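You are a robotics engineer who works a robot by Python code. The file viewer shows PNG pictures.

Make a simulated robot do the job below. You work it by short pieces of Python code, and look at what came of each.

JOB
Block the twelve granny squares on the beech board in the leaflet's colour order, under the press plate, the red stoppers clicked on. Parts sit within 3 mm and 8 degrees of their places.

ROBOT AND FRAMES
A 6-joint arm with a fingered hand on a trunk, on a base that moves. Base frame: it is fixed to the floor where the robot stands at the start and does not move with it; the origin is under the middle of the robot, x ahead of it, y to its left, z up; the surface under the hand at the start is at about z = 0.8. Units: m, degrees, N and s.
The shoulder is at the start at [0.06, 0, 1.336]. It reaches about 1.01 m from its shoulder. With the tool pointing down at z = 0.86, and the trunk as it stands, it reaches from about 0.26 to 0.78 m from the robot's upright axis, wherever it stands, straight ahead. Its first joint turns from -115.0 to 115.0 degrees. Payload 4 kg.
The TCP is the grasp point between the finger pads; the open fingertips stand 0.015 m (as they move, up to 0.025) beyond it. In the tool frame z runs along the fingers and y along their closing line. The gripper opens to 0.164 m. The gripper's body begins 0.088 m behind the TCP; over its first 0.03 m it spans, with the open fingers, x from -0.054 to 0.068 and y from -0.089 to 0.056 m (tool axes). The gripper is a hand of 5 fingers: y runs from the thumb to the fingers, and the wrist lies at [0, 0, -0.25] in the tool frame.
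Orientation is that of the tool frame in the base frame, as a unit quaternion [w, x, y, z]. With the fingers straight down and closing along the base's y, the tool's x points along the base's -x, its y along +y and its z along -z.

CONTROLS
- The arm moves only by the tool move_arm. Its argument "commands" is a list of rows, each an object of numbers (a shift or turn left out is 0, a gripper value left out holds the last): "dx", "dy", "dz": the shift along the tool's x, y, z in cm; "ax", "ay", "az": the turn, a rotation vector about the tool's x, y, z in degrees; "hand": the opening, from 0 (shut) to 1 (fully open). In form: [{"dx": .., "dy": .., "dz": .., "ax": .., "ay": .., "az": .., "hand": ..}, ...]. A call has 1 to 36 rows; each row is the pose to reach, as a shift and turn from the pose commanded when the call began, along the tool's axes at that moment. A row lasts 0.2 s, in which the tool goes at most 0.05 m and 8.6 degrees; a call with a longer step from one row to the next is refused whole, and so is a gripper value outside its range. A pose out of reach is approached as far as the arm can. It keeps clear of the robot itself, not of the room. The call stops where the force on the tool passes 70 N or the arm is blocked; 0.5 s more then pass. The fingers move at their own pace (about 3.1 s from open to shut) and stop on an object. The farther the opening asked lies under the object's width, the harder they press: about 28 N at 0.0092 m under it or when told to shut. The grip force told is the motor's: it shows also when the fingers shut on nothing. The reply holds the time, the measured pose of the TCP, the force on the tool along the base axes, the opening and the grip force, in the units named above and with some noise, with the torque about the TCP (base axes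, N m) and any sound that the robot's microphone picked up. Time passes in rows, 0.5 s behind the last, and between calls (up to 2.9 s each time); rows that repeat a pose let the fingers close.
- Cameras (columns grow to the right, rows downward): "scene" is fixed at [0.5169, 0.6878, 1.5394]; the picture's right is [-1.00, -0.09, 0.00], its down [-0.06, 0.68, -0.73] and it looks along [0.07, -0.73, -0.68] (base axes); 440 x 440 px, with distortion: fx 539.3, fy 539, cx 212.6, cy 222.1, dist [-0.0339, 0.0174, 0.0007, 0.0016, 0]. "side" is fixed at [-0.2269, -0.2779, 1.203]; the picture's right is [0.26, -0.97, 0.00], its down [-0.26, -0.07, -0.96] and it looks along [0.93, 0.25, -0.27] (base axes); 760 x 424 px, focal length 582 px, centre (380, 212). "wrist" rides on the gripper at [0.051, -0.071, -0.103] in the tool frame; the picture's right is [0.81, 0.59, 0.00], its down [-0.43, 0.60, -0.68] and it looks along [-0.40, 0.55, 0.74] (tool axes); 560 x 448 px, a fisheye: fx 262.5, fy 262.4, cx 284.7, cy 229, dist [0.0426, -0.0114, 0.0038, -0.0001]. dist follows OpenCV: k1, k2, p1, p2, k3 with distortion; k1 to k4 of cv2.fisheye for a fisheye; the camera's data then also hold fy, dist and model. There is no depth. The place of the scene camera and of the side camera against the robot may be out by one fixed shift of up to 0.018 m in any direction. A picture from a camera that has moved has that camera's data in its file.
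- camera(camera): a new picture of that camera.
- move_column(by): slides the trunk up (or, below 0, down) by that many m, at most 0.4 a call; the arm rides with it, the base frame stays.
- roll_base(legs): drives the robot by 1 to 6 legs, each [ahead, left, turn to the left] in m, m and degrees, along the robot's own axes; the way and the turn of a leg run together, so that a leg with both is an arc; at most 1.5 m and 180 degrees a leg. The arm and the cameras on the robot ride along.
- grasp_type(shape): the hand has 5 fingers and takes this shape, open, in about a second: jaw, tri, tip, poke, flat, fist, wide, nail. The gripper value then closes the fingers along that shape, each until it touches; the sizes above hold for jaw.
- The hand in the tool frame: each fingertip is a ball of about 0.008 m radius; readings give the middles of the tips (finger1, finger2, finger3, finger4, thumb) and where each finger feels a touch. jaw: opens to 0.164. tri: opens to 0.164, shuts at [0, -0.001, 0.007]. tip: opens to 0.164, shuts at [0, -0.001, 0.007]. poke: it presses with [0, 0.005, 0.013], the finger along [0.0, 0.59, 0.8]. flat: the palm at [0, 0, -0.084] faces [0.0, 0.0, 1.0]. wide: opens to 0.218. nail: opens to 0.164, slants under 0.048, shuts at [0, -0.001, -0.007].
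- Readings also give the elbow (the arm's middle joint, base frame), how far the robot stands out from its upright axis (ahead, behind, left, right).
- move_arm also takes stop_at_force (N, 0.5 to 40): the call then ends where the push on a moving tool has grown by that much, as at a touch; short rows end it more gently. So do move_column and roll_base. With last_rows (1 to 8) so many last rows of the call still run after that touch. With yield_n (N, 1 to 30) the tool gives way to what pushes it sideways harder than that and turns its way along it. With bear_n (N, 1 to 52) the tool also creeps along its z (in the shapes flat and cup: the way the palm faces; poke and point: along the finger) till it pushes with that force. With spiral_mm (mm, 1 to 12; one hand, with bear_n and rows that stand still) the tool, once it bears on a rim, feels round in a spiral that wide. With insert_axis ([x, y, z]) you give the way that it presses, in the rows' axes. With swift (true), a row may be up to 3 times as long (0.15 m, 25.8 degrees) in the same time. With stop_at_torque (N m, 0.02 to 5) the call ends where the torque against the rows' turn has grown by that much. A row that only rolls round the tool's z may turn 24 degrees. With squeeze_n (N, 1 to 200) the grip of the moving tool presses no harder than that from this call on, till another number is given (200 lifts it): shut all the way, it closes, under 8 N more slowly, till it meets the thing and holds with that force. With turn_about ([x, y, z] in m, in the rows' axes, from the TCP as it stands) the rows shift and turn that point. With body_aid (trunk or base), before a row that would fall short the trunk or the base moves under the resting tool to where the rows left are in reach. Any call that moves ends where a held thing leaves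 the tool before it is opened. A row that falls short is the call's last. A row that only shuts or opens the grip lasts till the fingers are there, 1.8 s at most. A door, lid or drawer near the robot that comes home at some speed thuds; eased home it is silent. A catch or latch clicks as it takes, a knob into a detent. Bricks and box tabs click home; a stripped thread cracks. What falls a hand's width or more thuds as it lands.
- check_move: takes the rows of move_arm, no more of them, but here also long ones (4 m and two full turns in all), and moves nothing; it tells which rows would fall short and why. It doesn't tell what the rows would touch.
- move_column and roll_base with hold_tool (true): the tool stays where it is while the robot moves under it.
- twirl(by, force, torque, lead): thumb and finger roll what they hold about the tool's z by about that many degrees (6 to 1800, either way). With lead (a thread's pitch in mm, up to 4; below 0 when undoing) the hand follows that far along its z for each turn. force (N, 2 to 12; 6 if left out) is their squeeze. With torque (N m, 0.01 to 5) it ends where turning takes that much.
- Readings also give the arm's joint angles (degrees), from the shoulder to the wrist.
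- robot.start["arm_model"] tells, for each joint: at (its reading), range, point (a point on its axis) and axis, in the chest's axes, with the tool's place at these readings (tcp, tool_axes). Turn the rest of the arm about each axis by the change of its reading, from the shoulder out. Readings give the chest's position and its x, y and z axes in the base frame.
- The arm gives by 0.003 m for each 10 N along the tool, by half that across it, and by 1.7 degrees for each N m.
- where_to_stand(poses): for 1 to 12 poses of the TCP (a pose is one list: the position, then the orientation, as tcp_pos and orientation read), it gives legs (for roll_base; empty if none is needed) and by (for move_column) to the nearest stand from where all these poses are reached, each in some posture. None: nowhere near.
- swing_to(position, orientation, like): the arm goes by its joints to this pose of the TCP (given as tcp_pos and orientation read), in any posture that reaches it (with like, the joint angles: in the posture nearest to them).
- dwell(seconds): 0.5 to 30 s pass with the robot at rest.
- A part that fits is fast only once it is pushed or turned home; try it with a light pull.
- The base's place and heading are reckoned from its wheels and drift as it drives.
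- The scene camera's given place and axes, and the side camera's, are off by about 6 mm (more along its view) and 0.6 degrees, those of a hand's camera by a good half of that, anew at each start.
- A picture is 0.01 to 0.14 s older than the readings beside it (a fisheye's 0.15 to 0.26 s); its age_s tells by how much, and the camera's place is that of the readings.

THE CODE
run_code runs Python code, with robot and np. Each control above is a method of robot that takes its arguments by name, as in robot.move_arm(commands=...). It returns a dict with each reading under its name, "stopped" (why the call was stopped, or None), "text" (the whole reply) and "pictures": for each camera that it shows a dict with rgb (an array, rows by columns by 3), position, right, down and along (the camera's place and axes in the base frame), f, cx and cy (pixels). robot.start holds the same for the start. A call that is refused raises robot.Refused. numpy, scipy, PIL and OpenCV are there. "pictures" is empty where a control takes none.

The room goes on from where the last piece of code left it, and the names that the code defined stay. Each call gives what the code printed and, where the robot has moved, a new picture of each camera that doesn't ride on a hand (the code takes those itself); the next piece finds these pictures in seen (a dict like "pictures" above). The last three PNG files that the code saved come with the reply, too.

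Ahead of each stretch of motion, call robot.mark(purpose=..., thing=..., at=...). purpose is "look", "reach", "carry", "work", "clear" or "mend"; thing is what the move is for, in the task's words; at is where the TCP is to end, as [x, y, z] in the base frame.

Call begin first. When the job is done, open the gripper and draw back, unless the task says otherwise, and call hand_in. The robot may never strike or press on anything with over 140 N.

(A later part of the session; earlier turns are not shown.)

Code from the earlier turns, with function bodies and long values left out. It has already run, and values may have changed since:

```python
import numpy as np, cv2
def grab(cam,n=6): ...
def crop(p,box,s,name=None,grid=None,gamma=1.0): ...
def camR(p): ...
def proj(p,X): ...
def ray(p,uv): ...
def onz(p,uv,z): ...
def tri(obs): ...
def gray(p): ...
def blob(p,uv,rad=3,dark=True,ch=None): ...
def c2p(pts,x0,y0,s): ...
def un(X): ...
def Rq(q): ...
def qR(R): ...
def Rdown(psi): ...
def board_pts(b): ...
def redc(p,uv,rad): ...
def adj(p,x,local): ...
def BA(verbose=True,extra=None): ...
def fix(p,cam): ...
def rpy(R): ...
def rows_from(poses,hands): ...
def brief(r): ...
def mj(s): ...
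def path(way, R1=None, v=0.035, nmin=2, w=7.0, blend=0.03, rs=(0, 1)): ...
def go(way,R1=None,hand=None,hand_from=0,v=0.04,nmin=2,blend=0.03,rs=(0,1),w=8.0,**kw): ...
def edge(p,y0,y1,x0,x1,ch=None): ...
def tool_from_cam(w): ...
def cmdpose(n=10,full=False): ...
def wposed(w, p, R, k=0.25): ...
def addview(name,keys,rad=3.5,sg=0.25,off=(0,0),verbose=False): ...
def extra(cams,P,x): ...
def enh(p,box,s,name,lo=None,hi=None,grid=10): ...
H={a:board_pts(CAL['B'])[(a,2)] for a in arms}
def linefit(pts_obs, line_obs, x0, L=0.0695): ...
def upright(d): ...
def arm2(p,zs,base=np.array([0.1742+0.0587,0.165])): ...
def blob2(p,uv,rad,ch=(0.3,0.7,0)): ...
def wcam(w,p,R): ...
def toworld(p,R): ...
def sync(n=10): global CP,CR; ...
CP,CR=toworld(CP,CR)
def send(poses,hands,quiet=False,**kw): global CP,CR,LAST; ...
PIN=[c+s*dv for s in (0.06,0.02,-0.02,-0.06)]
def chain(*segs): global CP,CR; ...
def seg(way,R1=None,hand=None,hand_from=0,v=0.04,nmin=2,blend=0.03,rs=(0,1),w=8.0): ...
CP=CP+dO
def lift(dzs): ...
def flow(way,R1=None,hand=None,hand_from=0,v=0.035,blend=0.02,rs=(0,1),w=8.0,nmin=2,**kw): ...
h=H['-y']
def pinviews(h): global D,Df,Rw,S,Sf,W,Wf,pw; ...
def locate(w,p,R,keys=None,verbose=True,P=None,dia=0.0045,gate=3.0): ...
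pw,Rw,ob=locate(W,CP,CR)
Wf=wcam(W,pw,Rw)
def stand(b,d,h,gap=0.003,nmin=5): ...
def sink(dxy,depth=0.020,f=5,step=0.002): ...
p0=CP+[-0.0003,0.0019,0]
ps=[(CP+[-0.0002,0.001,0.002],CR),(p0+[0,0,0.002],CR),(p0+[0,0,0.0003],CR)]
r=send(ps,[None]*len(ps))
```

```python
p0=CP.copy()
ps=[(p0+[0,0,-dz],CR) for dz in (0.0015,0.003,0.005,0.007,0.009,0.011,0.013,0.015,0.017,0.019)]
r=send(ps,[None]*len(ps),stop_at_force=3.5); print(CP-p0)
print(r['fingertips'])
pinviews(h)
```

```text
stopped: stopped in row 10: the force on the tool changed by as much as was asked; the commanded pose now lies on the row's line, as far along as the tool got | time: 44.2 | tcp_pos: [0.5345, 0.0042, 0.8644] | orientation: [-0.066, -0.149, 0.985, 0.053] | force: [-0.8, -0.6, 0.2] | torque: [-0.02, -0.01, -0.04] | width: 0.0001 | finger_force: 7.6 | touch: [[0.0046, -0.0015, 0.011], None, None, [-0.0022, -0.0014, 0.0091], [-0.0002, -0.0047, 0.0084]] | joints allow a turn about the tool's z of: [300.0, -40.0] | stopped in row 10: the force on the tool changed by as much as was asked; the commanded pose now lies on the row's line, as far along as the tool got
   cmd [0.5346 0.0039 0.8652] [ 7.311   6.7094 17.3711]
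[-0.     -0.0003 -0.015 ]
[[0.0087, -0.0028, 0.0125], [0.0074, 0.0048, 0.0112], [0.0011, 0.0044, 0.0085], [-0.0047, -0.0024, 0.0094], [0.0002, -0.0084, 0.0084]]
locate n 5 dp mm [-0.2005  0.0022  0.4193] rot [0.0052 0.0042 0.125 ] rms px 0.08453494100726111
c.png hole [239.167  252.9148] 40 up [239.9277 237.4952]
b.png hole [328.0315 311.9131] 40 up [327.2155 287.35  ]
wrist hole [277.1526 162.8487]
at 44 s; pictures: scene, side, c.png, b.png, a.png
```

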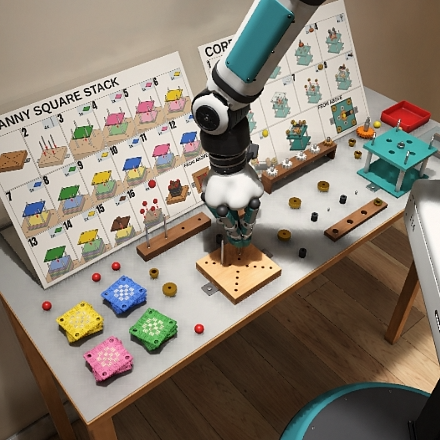

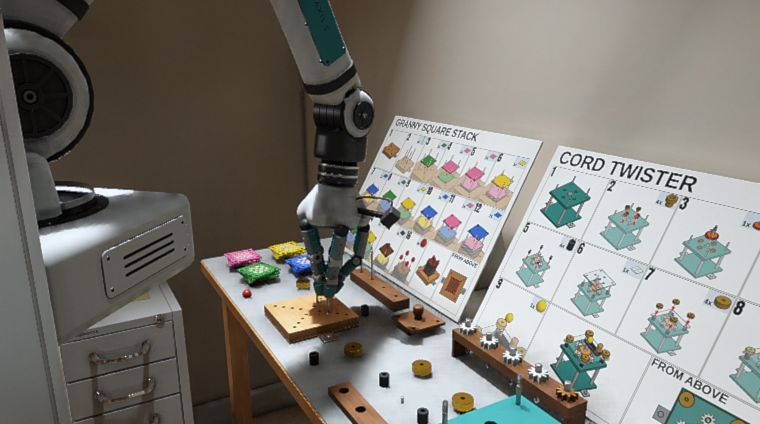

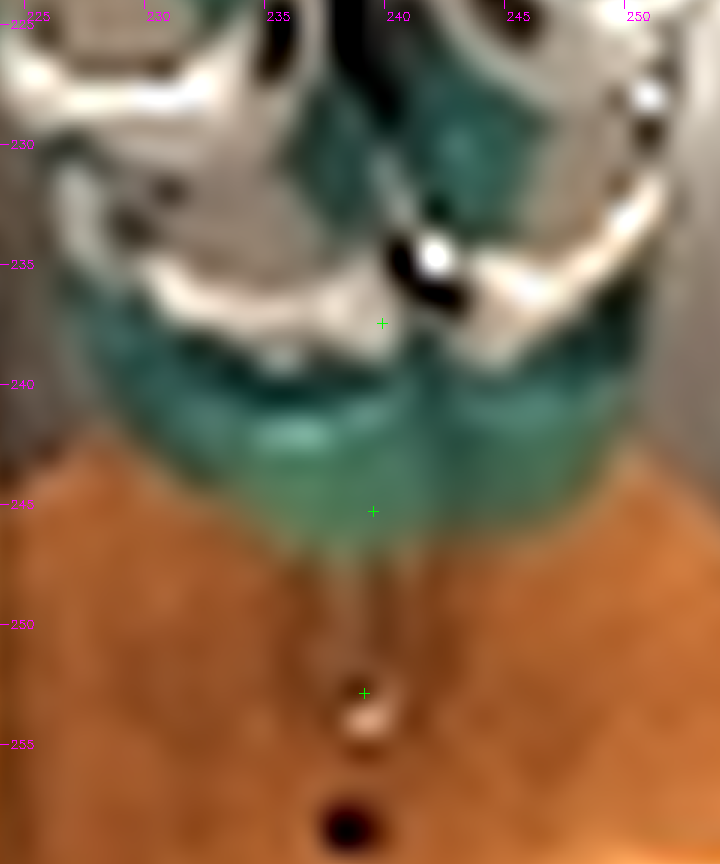

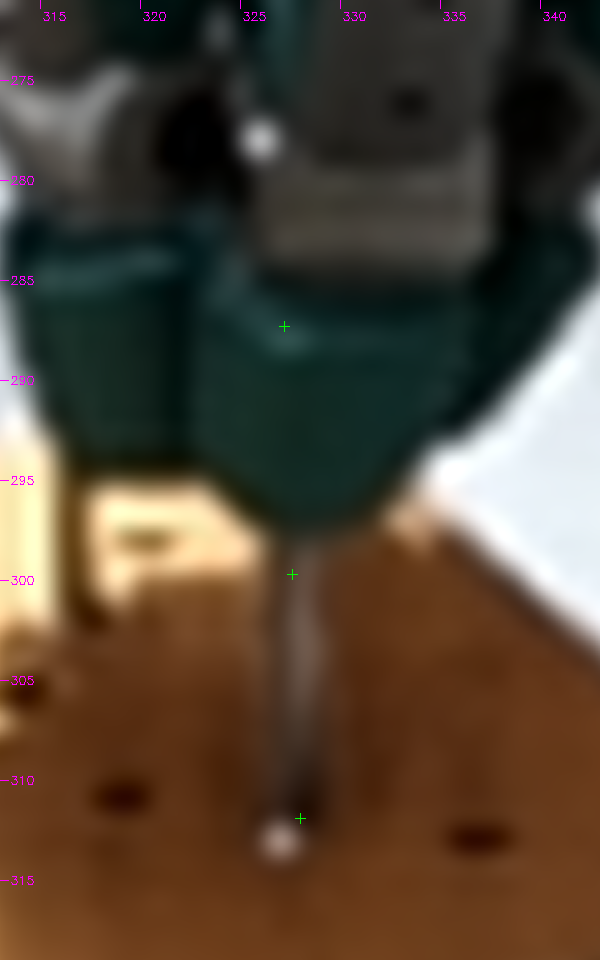

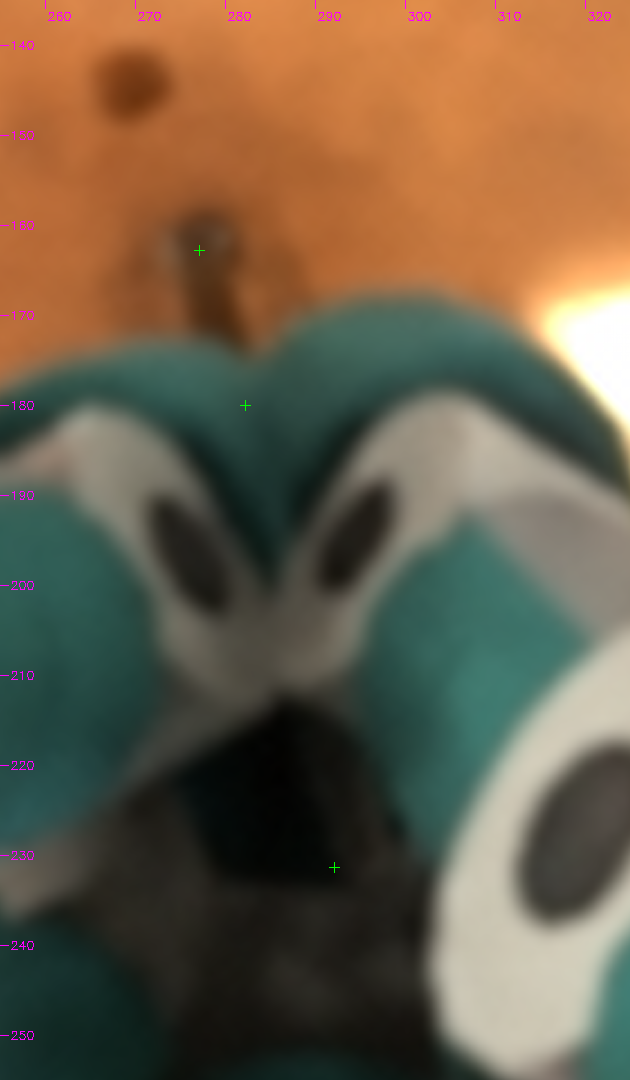

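```python
import warnings; warnings.filterwarnings('ignore')
def release_to_pin(j,name,prev):
    global W,S,D
    robot.mark(purpose='clear',thing=prev,at=[float(CP[0]),float(CP[1]),0.918])
    r=send([(CP,CR)],[0.11],quiet=True)
    robot.mark(purpose='reach',thing=name,at=[*map(float,PIN[j]),0.867])
    r=go([[*CP[:2],0.922],[*PIN[j],0.922],[*PIN[j],0.867]],Rdown(17),hand=0.11,v=0.03,blend=0.018,rs=(0.2,0.7))
    W=grab('wrist',4); S=grab('scene',3); D=grab('side',3)
    crop(W,(230,130,340,280),7,'a.png',10,0.7)
    enh(D,(285,245,345,330),14,'b.png',10,220,5)
    enh(S,(205,215,265,290),14,'c.png',20,250,5)
release_to_pin(1,'third pin in the rack','second pin')
```

```text
stopped: None | time: 48.7 | tcp_pos: [0.674, -0.0283, 0.8664] | orientation: [-0.001, -0.149, 0.989, 0.002] | force: [-0.3, 0.5, 0.4] | torque: [-0.02, -0.03, 0.0] | width: 0.0167 | finger_force: 0.1 | joints allow a turn about the tool's z of: [300.0, -40.0]
   cmd [ 0.6728 -0.0283  0.867 ] [ 0.  0. 17.]
at 49 s; pictures: scene, side, a.png, b.png, c.png
```

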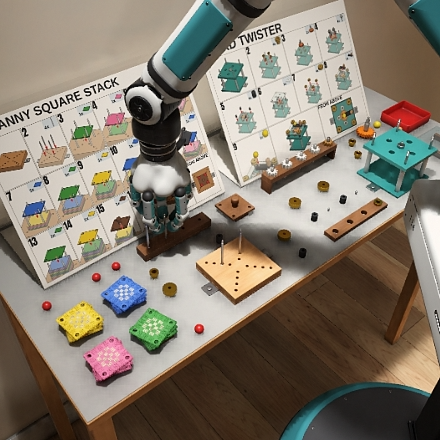

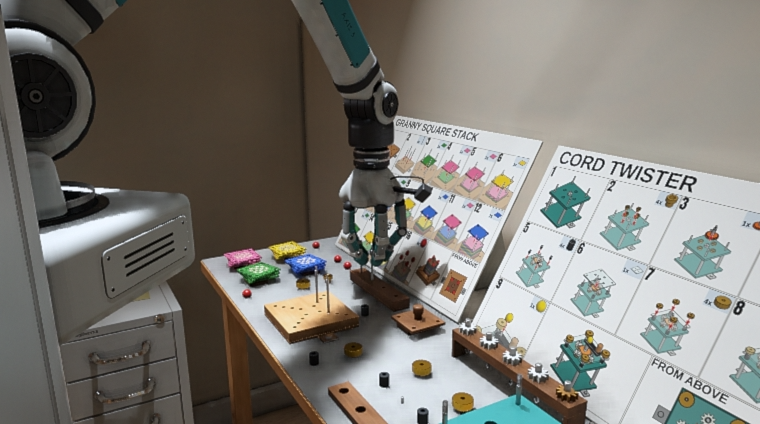

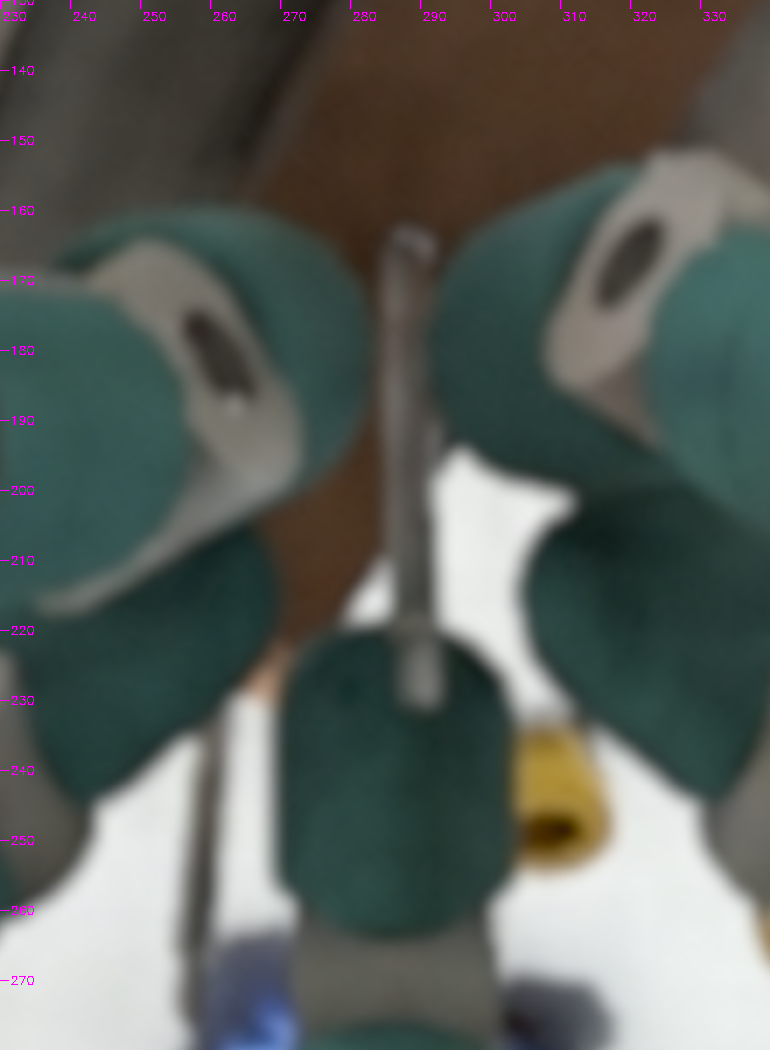

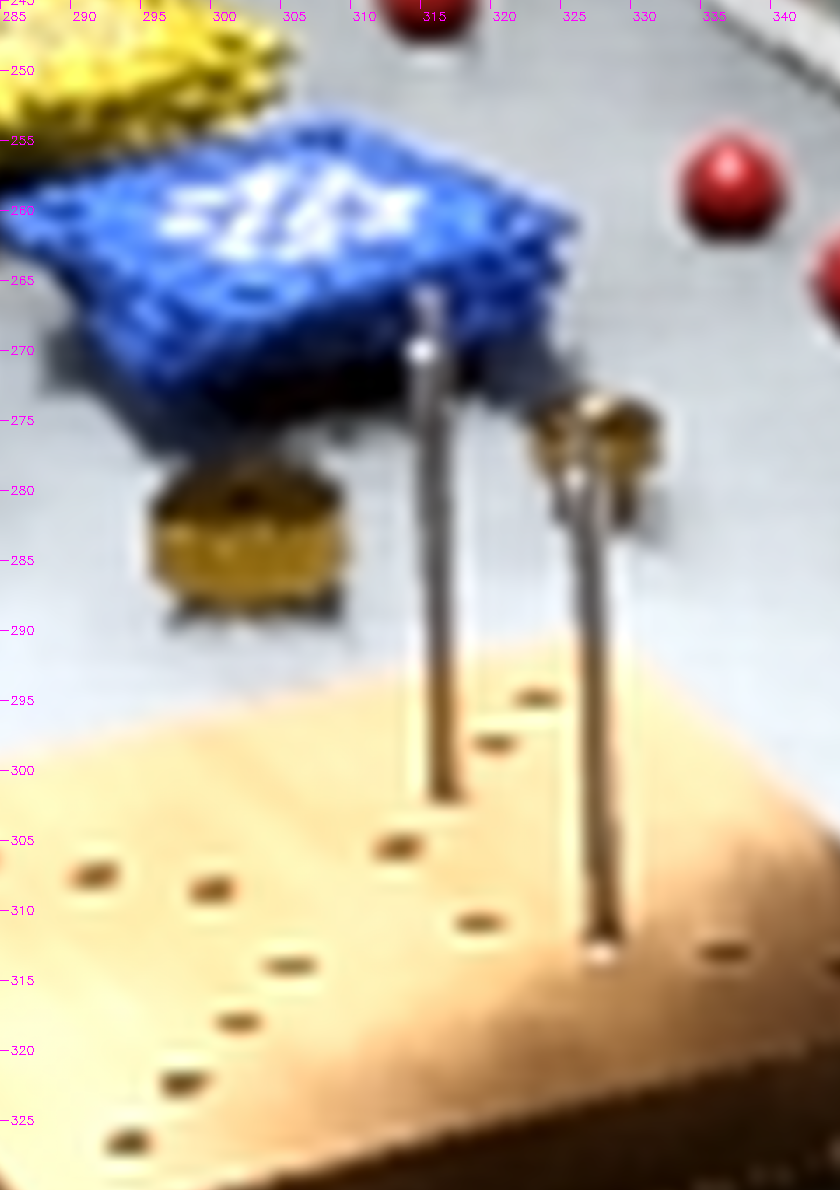

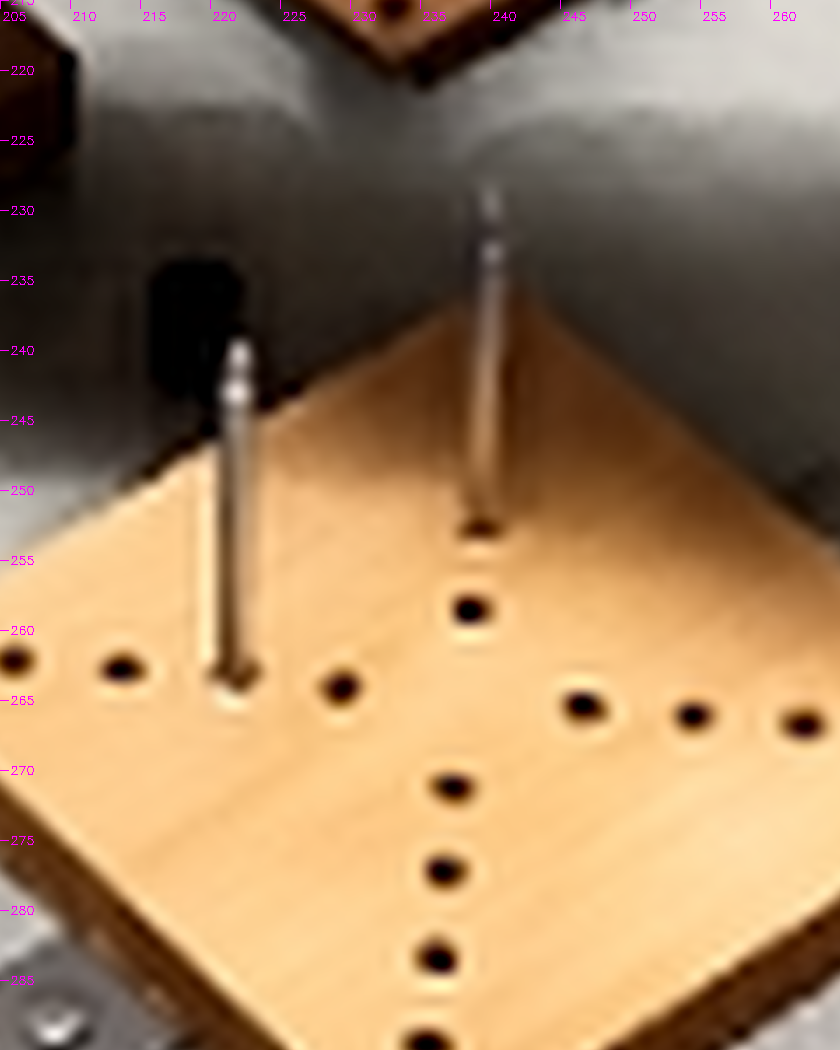

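```python
p0=CP+[-0.0010,-0.0002,0]
r=send([(p0,CR),(p0,CR)],[None,0.0],squeeze_n=8); print(r['fingertips'])
assert r['finger_force']>5
h=H['+y']
robot.mark(purpose='carry',thing='third pin to the beech board',at=[float(h[0]),float(h[1]),0.867])
r=flow([[*CP[:2],0.915],[0.585,0.066,0.912],[*h[:2],0.905],[*h[:2],0.889]],v=0.026,blend=0.02)
print(r['fingertips'])
pinviews(h)
```

```text
stopped: None | time: 50.0 | tcp_pos: [0.6728, -0.0272, 0.8664] | orientation: [-0.001, -0.149, 0.989, 0.001] | force: [0.2, 0.2, 0.3] | torque: [0.0, 0.03, -0.01] | width: 0.0 | finger_force: 8.1 | touch: [[0.0024, -0.0012, 0.0109], [0.0014, 0.001, 0.0092], [-0.0002, 0.0008, 0.009], [-0.002, -0.001, 0.0091], [0.0003, -0.0031, 0.0078]] | joints allow a turn about the tool's z of: [300.0, -40.0]
   cmd [ 0.6718 -0.0285  0.867 ] [ 0.  0. 17.]
[[0.0073, -0.0031, 0.0116], [0.0039, 0.0062, 0.0091], [-0.0044, 0.0062, 0.0087], [-0.0076, -0.0029, 0.0092], [0.0, -0.0082, 0.0077]]
stopped: None | time: 53.3 | tcp_pos: [0.5333, 0.0614, 0.8904] | orientation: [-0.001, -0.149, 0.989, 0.001] | force: [0.1, 1.1, -0.7] | torque: [-0.02, -0.02, -0.01] | width: 0.0 | finger_force: 7.7 | touch: [[0.0025, 0.0002, 0.0091], [0.0018, 0.0035, 0.0091], [-0.0019, 0.003, 0.0091], [-0.0032, 0.0009, 0.0081], [0.0009, -0.0027, 0.0073]] | joints allow a turn about the tool's z of: [290.0, -50.0]
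   cmd [0.5329 0.0608 0.889 ] [ 0.  0. 17.]
[[0.0067, -0.0011, 0.0086], [0.0025, 0.0067, 0.0087], [-0.0043, 0.007, 0.0085], [-0.008, -0.0004, 0.0077], [0.0007, -0.0062, 0.0057]]
locate n 7 dp mm [-0.3574  0.8817  0.0273] rot [-0.0153 -0.0081  0.1235] rms px 0.1772055806279026
c.png hole [236.801  277.2567] 40 up [237.5267 261.8456]
b.png hole [291.6887 307.5526] 40 up [290.439  283.3672]
wrist hole [285.8357 152.0887]
at 53 s; pictures: scene, side, c.png, b.png, a.png
```

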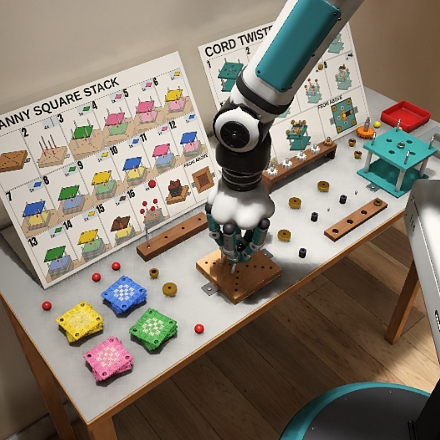

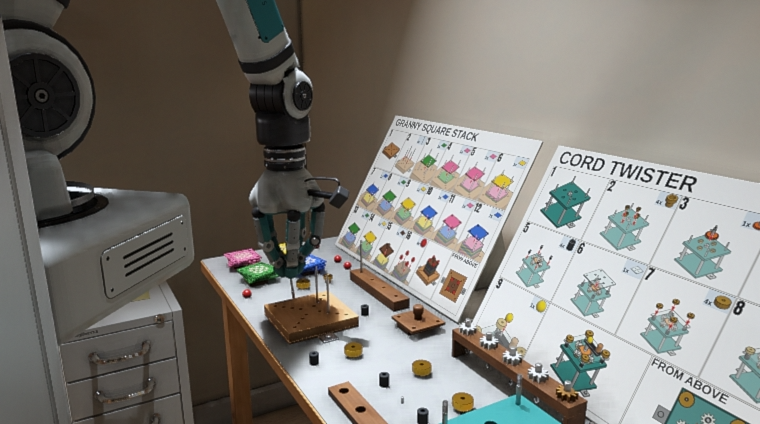

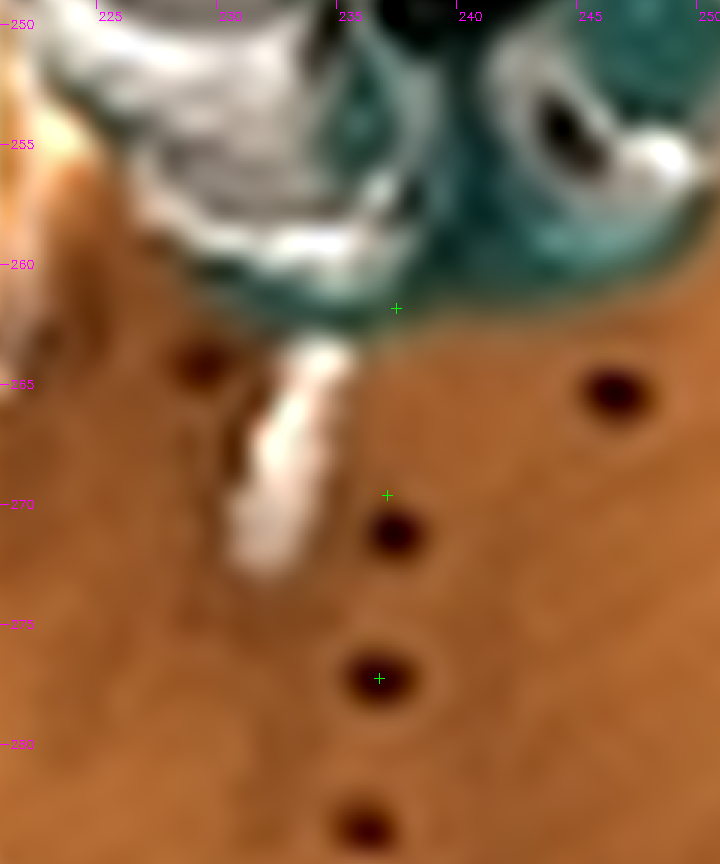

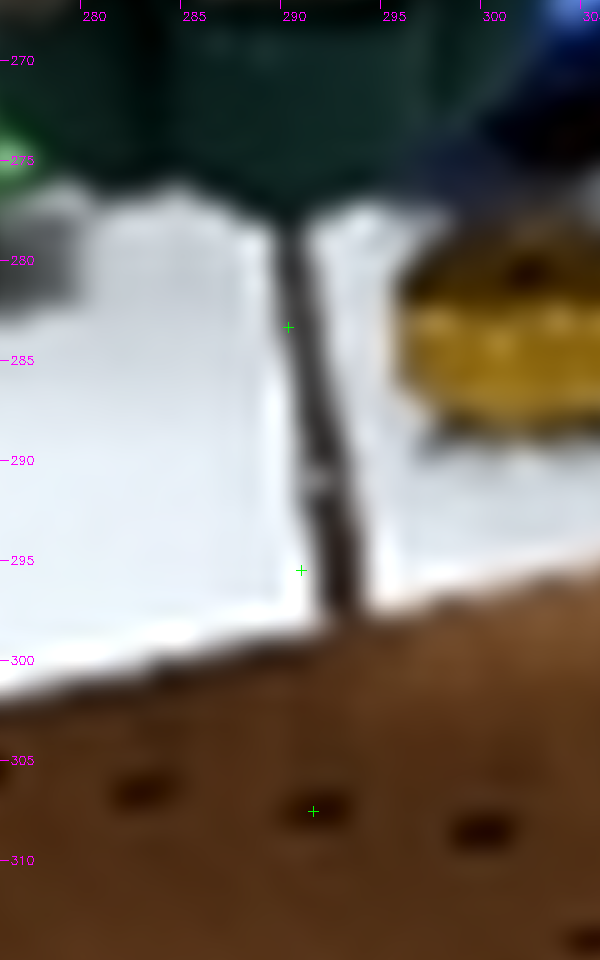

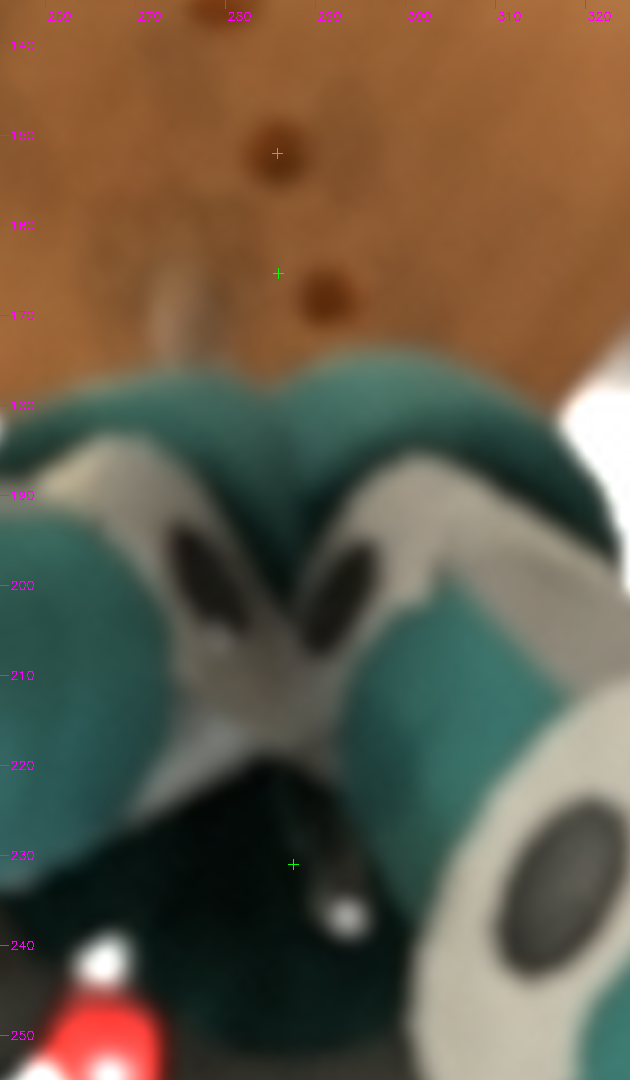

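```python
(b,t_),e=linefit([(Sf,'b',(231.8,272.0),0.4),(Df,'b',(293.4,299),np.array([0.3,1.0])),(Wf,'b',(275.2,165.5),1.0),(Wf,'t',(293.6,237),0.6)],
 [(Sf,(233.8,264.3),0.3),(Sf,(232.7,268.5),0.3),(Df,(290.45,279.5),0.15),(Df,(291.5,286.5),0.15),(Df,(292.85,295),0.15)],np.array([*h[:2],0.83,0.0,0]),L=0.073)
d=(t_-b)/np.linalg.norm(t_-b); print(b,t_,d,np.degrees(np.arccos(d[2])),e)
print('tool frame',Rw.T@(b-pw),Rw.T@(t_-pw))
def stand(b,d,h,gap=0.002):
    Q=upright(d); R1=Q@CR; p1=np.array([h[0],h[1],h[2]+gap])-Q@(b-pw)
    c=robot.check_move(commands=rows_from([(p1,R1)],[None]))
    assert 'every row is in reach' in c['text'],c['text']
    ps=path([p1+[0,0,0.004]],R1,nmin=4)+[(p1+[0,0,0.002],R1),(p1,R1)]
    return send(ps,[None]*len(ps))
assert np.degrees(np.arccos(d[2]))<13
r=stand(b,d,h); print(r['fingertips'])
pinviews(h)
```

```text
[0.542  0.0614 0.8328] [0.5303 0.0635 0.9048] [-0.1603  0.0283  0.9867] 9.368362183871678 [ 0.   0.5 -0.5 -1.8 -1.6 -0.4 -0.2 -0.  -1.  -0.6  0.2 -0.2 -0.2]
tool frame [-0.0089 -0.003   0.0563] [ 0.0016  0.0024 -0.0158]
stopped: None | time: 55.0 | tcp_pos: [0.5316, 0.0612, 0.8802] | orientation: [-0.077, -0.149, 0.986, 0.025] | force: [0.5, -0.6, 0.0] | torque: [0.0, -0.01, -0.01] | width: 0.0 | finger_force: 8.1 | touch: [[0.0018, -0.0003, 0.0089], [0.0015, 0.0042, 0.009], [-0.0023, 0.003, 0.0084], [-0.0026, 0.0014, 0.0086], [0.0015, -0.0022, 0.0066]] | joints allow a turn about the tool's z of: [290.0, -50.0]
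   cmd [0.5326 0.0595 0.8786] [ 4.2866  8.3379 17.3126]
[[0.0067, -0.0011, 0.0086], [0.0034, 0.0082, 0.0082], [-0.0051, 0.0088, 0.0083], [-0.0086, -0.0008, 0.0076], [0.0001, -0.0053, 0.0067]]
locate n 7 dp mm [-0.7835  0.8596 -0.4449] rot [0.0015 0.0199 0.1921] rms px 0.3041485799317831
c.png hole [236.801  277.2567] 40 up [237.5267 261.8456]
b.png hole [291.6887 307.5526] 40 up [290.439  283.3672]
wrist hole [271.7747 163.5274]
at 55 s; pictures: scene, side, c.png, b.png, a.png
```

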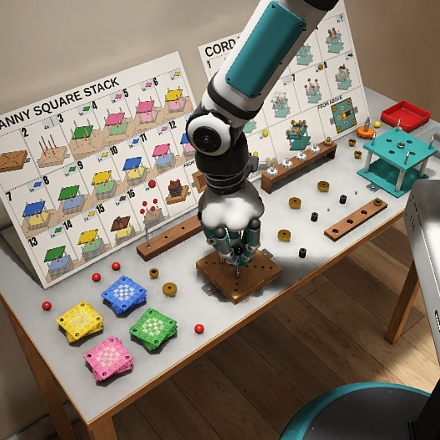

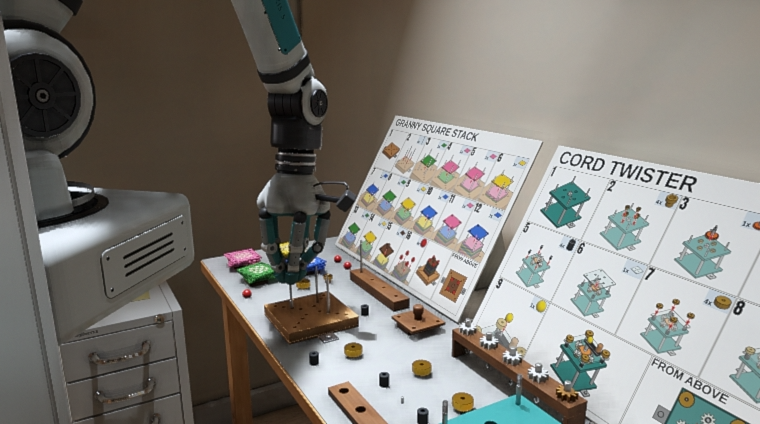

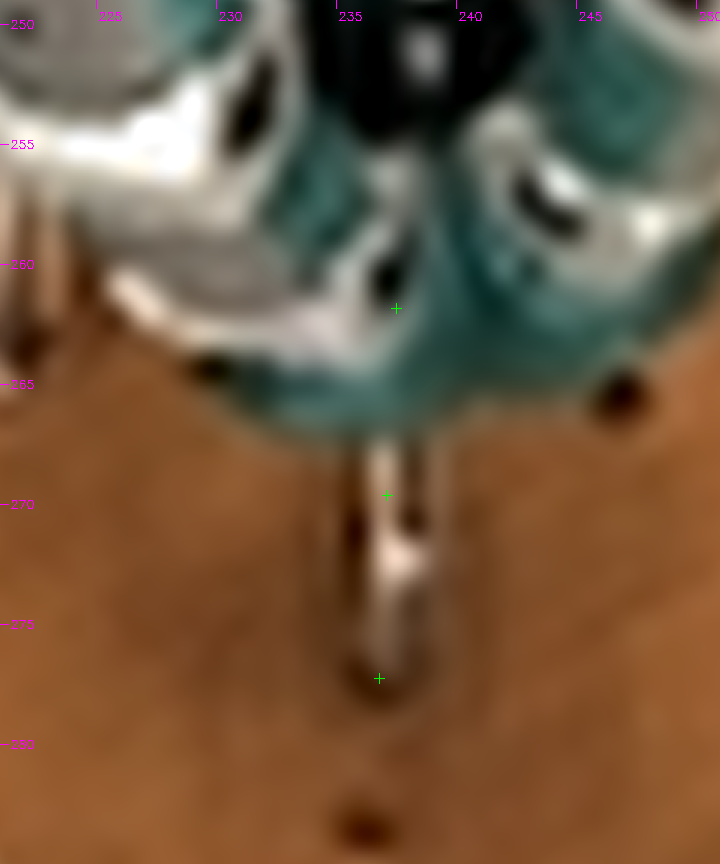

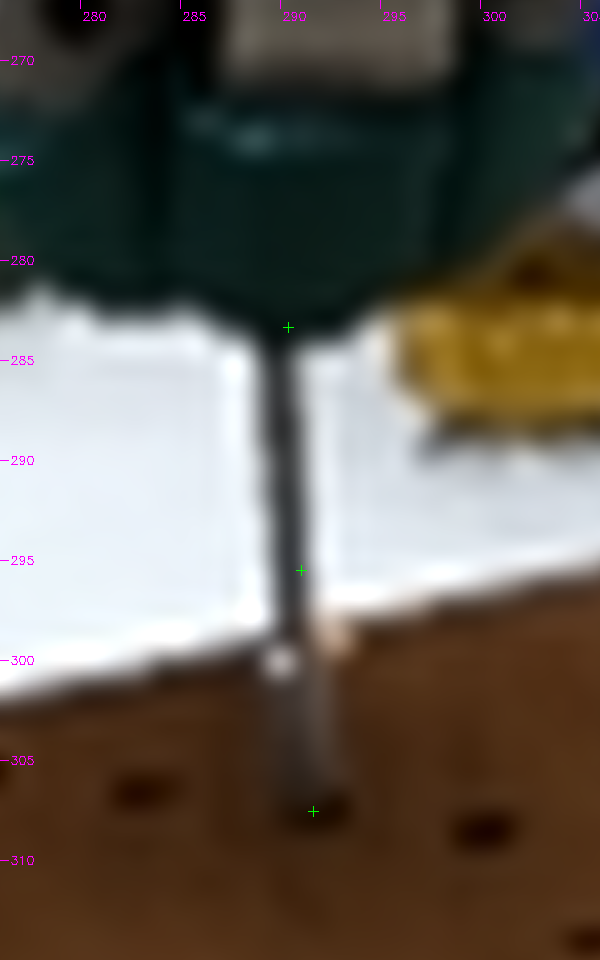

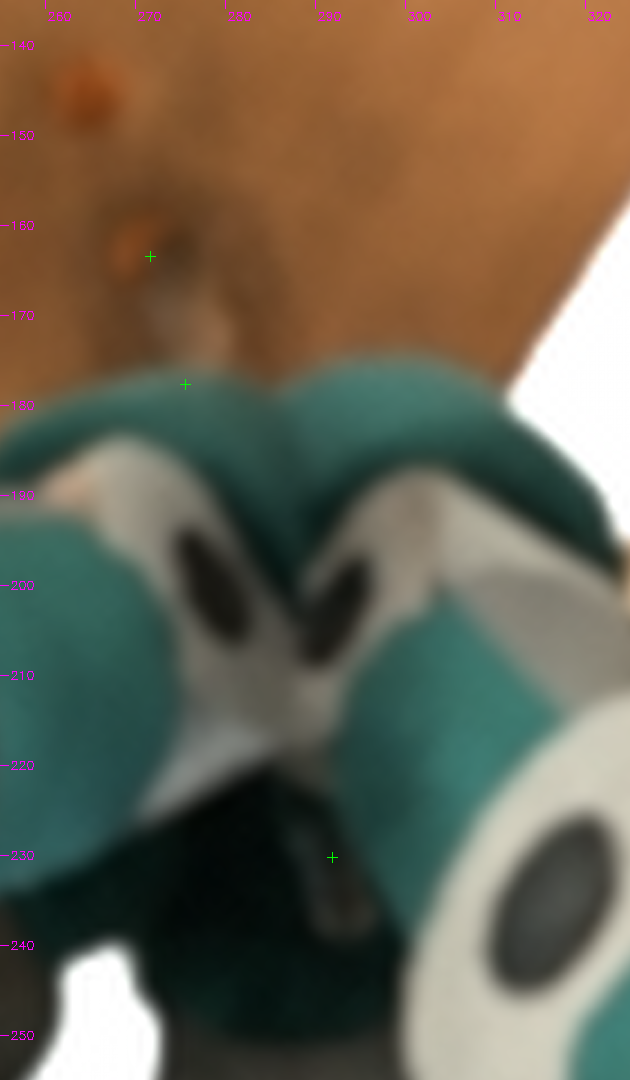

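```python
def sink(dxy,f=3.5):
    p0=CP+[dxy[0],dxy[1],0]
    ps=[(p0+[0,0,-dz],CR) for dz in (0,0.0015,0.003,0.005,0.007,0.009,0.011,0.013,0.015,0.017,0.019,0.021)]
    r=send(ps,[None]*len(ps),stop_at_force=f); print('went',CP-p0); return r
robot.mark(purpose='work',thing='press the third pin into the beech board',at=[float(CP[0]),float(CP[1]),float(CP[2]-0.016)])
r=sink((0.0008,-0.0002))
pinviews(h)
```

```text
stopped: stopped in row 12: the force on the tool changed by as much as was asked; the commanded pose now lies on the row's line, as far along as the tool got | time: 57.8 | tcp_pos: [0.5325, 0.0598, 0.8643] | orientation: [-0.077, -0.149, 0.986, 0.025] | force: [-1.1, 0.1, -0.4] | torque: [0.01, -0.01, -0.02] | width: 0.0 | finger_force: 8.0 | touch: [[0.0028, 0.0004, 0.0076], [0.001, 0.0053, 0.008], [-0.0014, 0.0046, 0.0081], [-0.0021, 0.0012, 0.0079], [0.0003, -0.0018, 0.0069]] | joints allow a turn about the tool's z of: [290.0, -50.0] | stopped in row 12: the force on the tool changed by as much as was asked; the commanded pose now lies on the row's line, as far along as the tool got
   cmd [0.5336 0.0596 0.8634] [ 4.2421  8.2472 17.3088]
went [ 0.0002  0.0003 -0.0152]
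locate n 9 dp mm [-0.8614  0.0458 -0.6164] rot [-0.0069 -0.0021  0.1839] rms px 0.29390574667204017
c.png hole [236.801  277.2567] 40 up [237.5267 261.8456]
b.png hole [291.6887 307.5526] 40 up [290.439  283.3672]
wrist hole [276.44   174.5423]
at 58 s; pictures: scene, side, c.png, b.png, a.png
```

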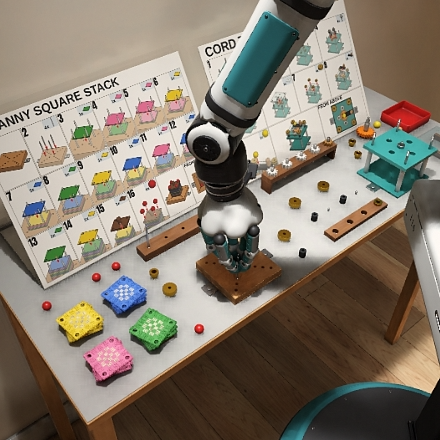

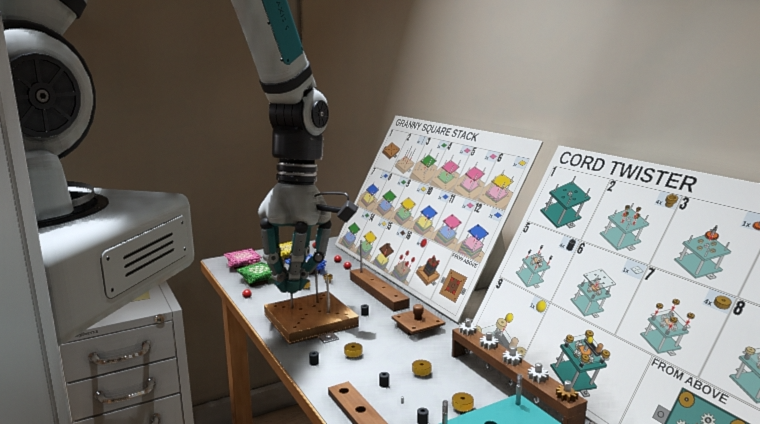

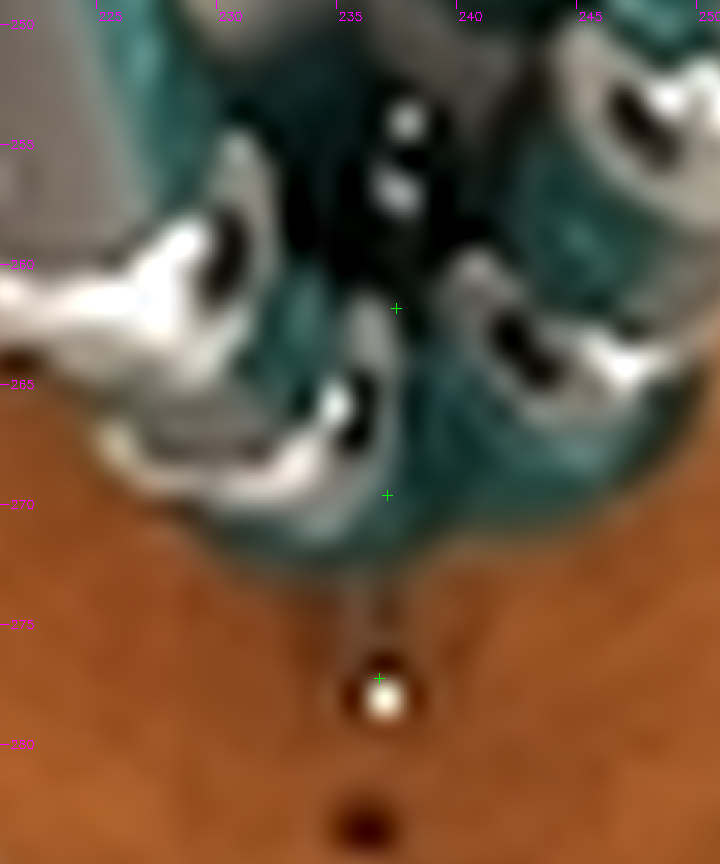

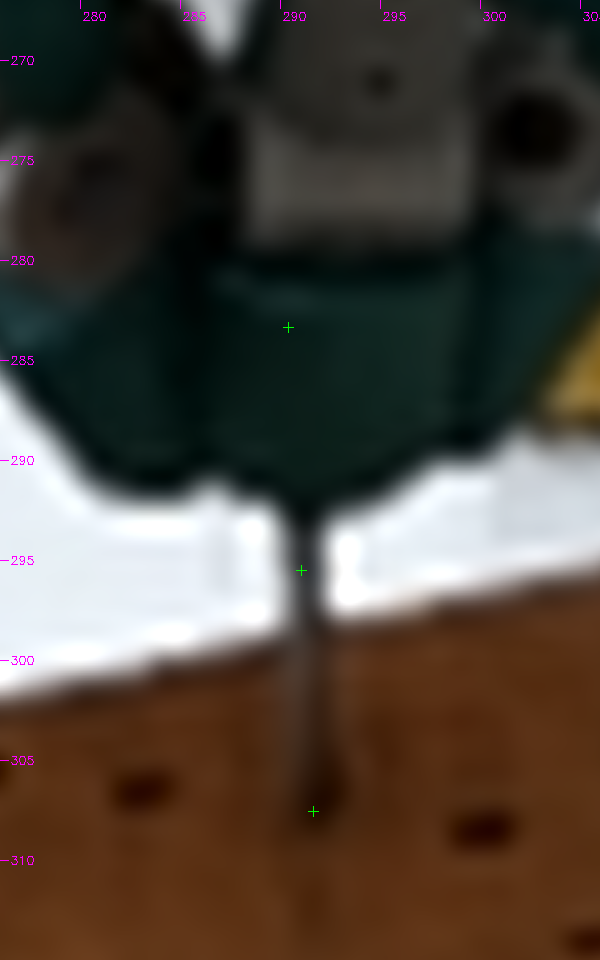

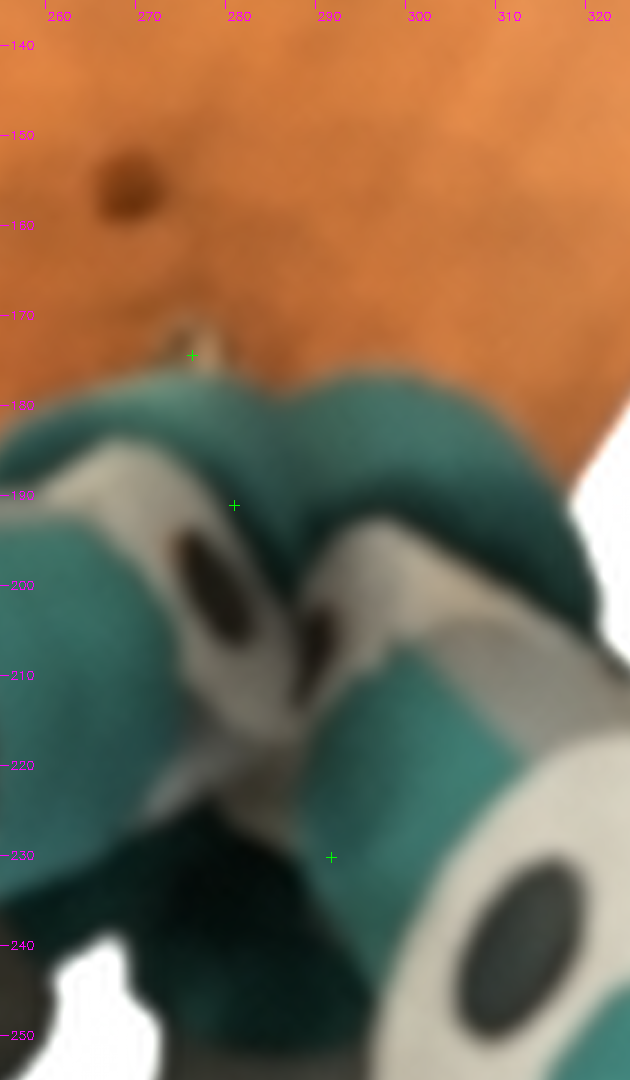

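```python
PIN[0]=PIN[0]+[-0.0008,0.0]
release_to_pin(0,'fourth pin in the rack','third pin')
```

```text
stopped: None | time: 62.3 | tcp_pos: [0.7003, -0.0, 0.8665] | orientation: [-0.001, -0.149, 0.989, 0.0] | force: [0.2, -0.6, -0.8] | torque: [0.01, 0.01, -0.01] | width: 0.0174 | finger_force: 0.0 | joints allow a turn about the tool's z of: [290.0, -40.0]
   cmd [ 0.7008 -0.0004  0.867 ] [ 0.  0. 17.]
at 62 s; pictures: scene, side, a.png, b.png, c.png
```

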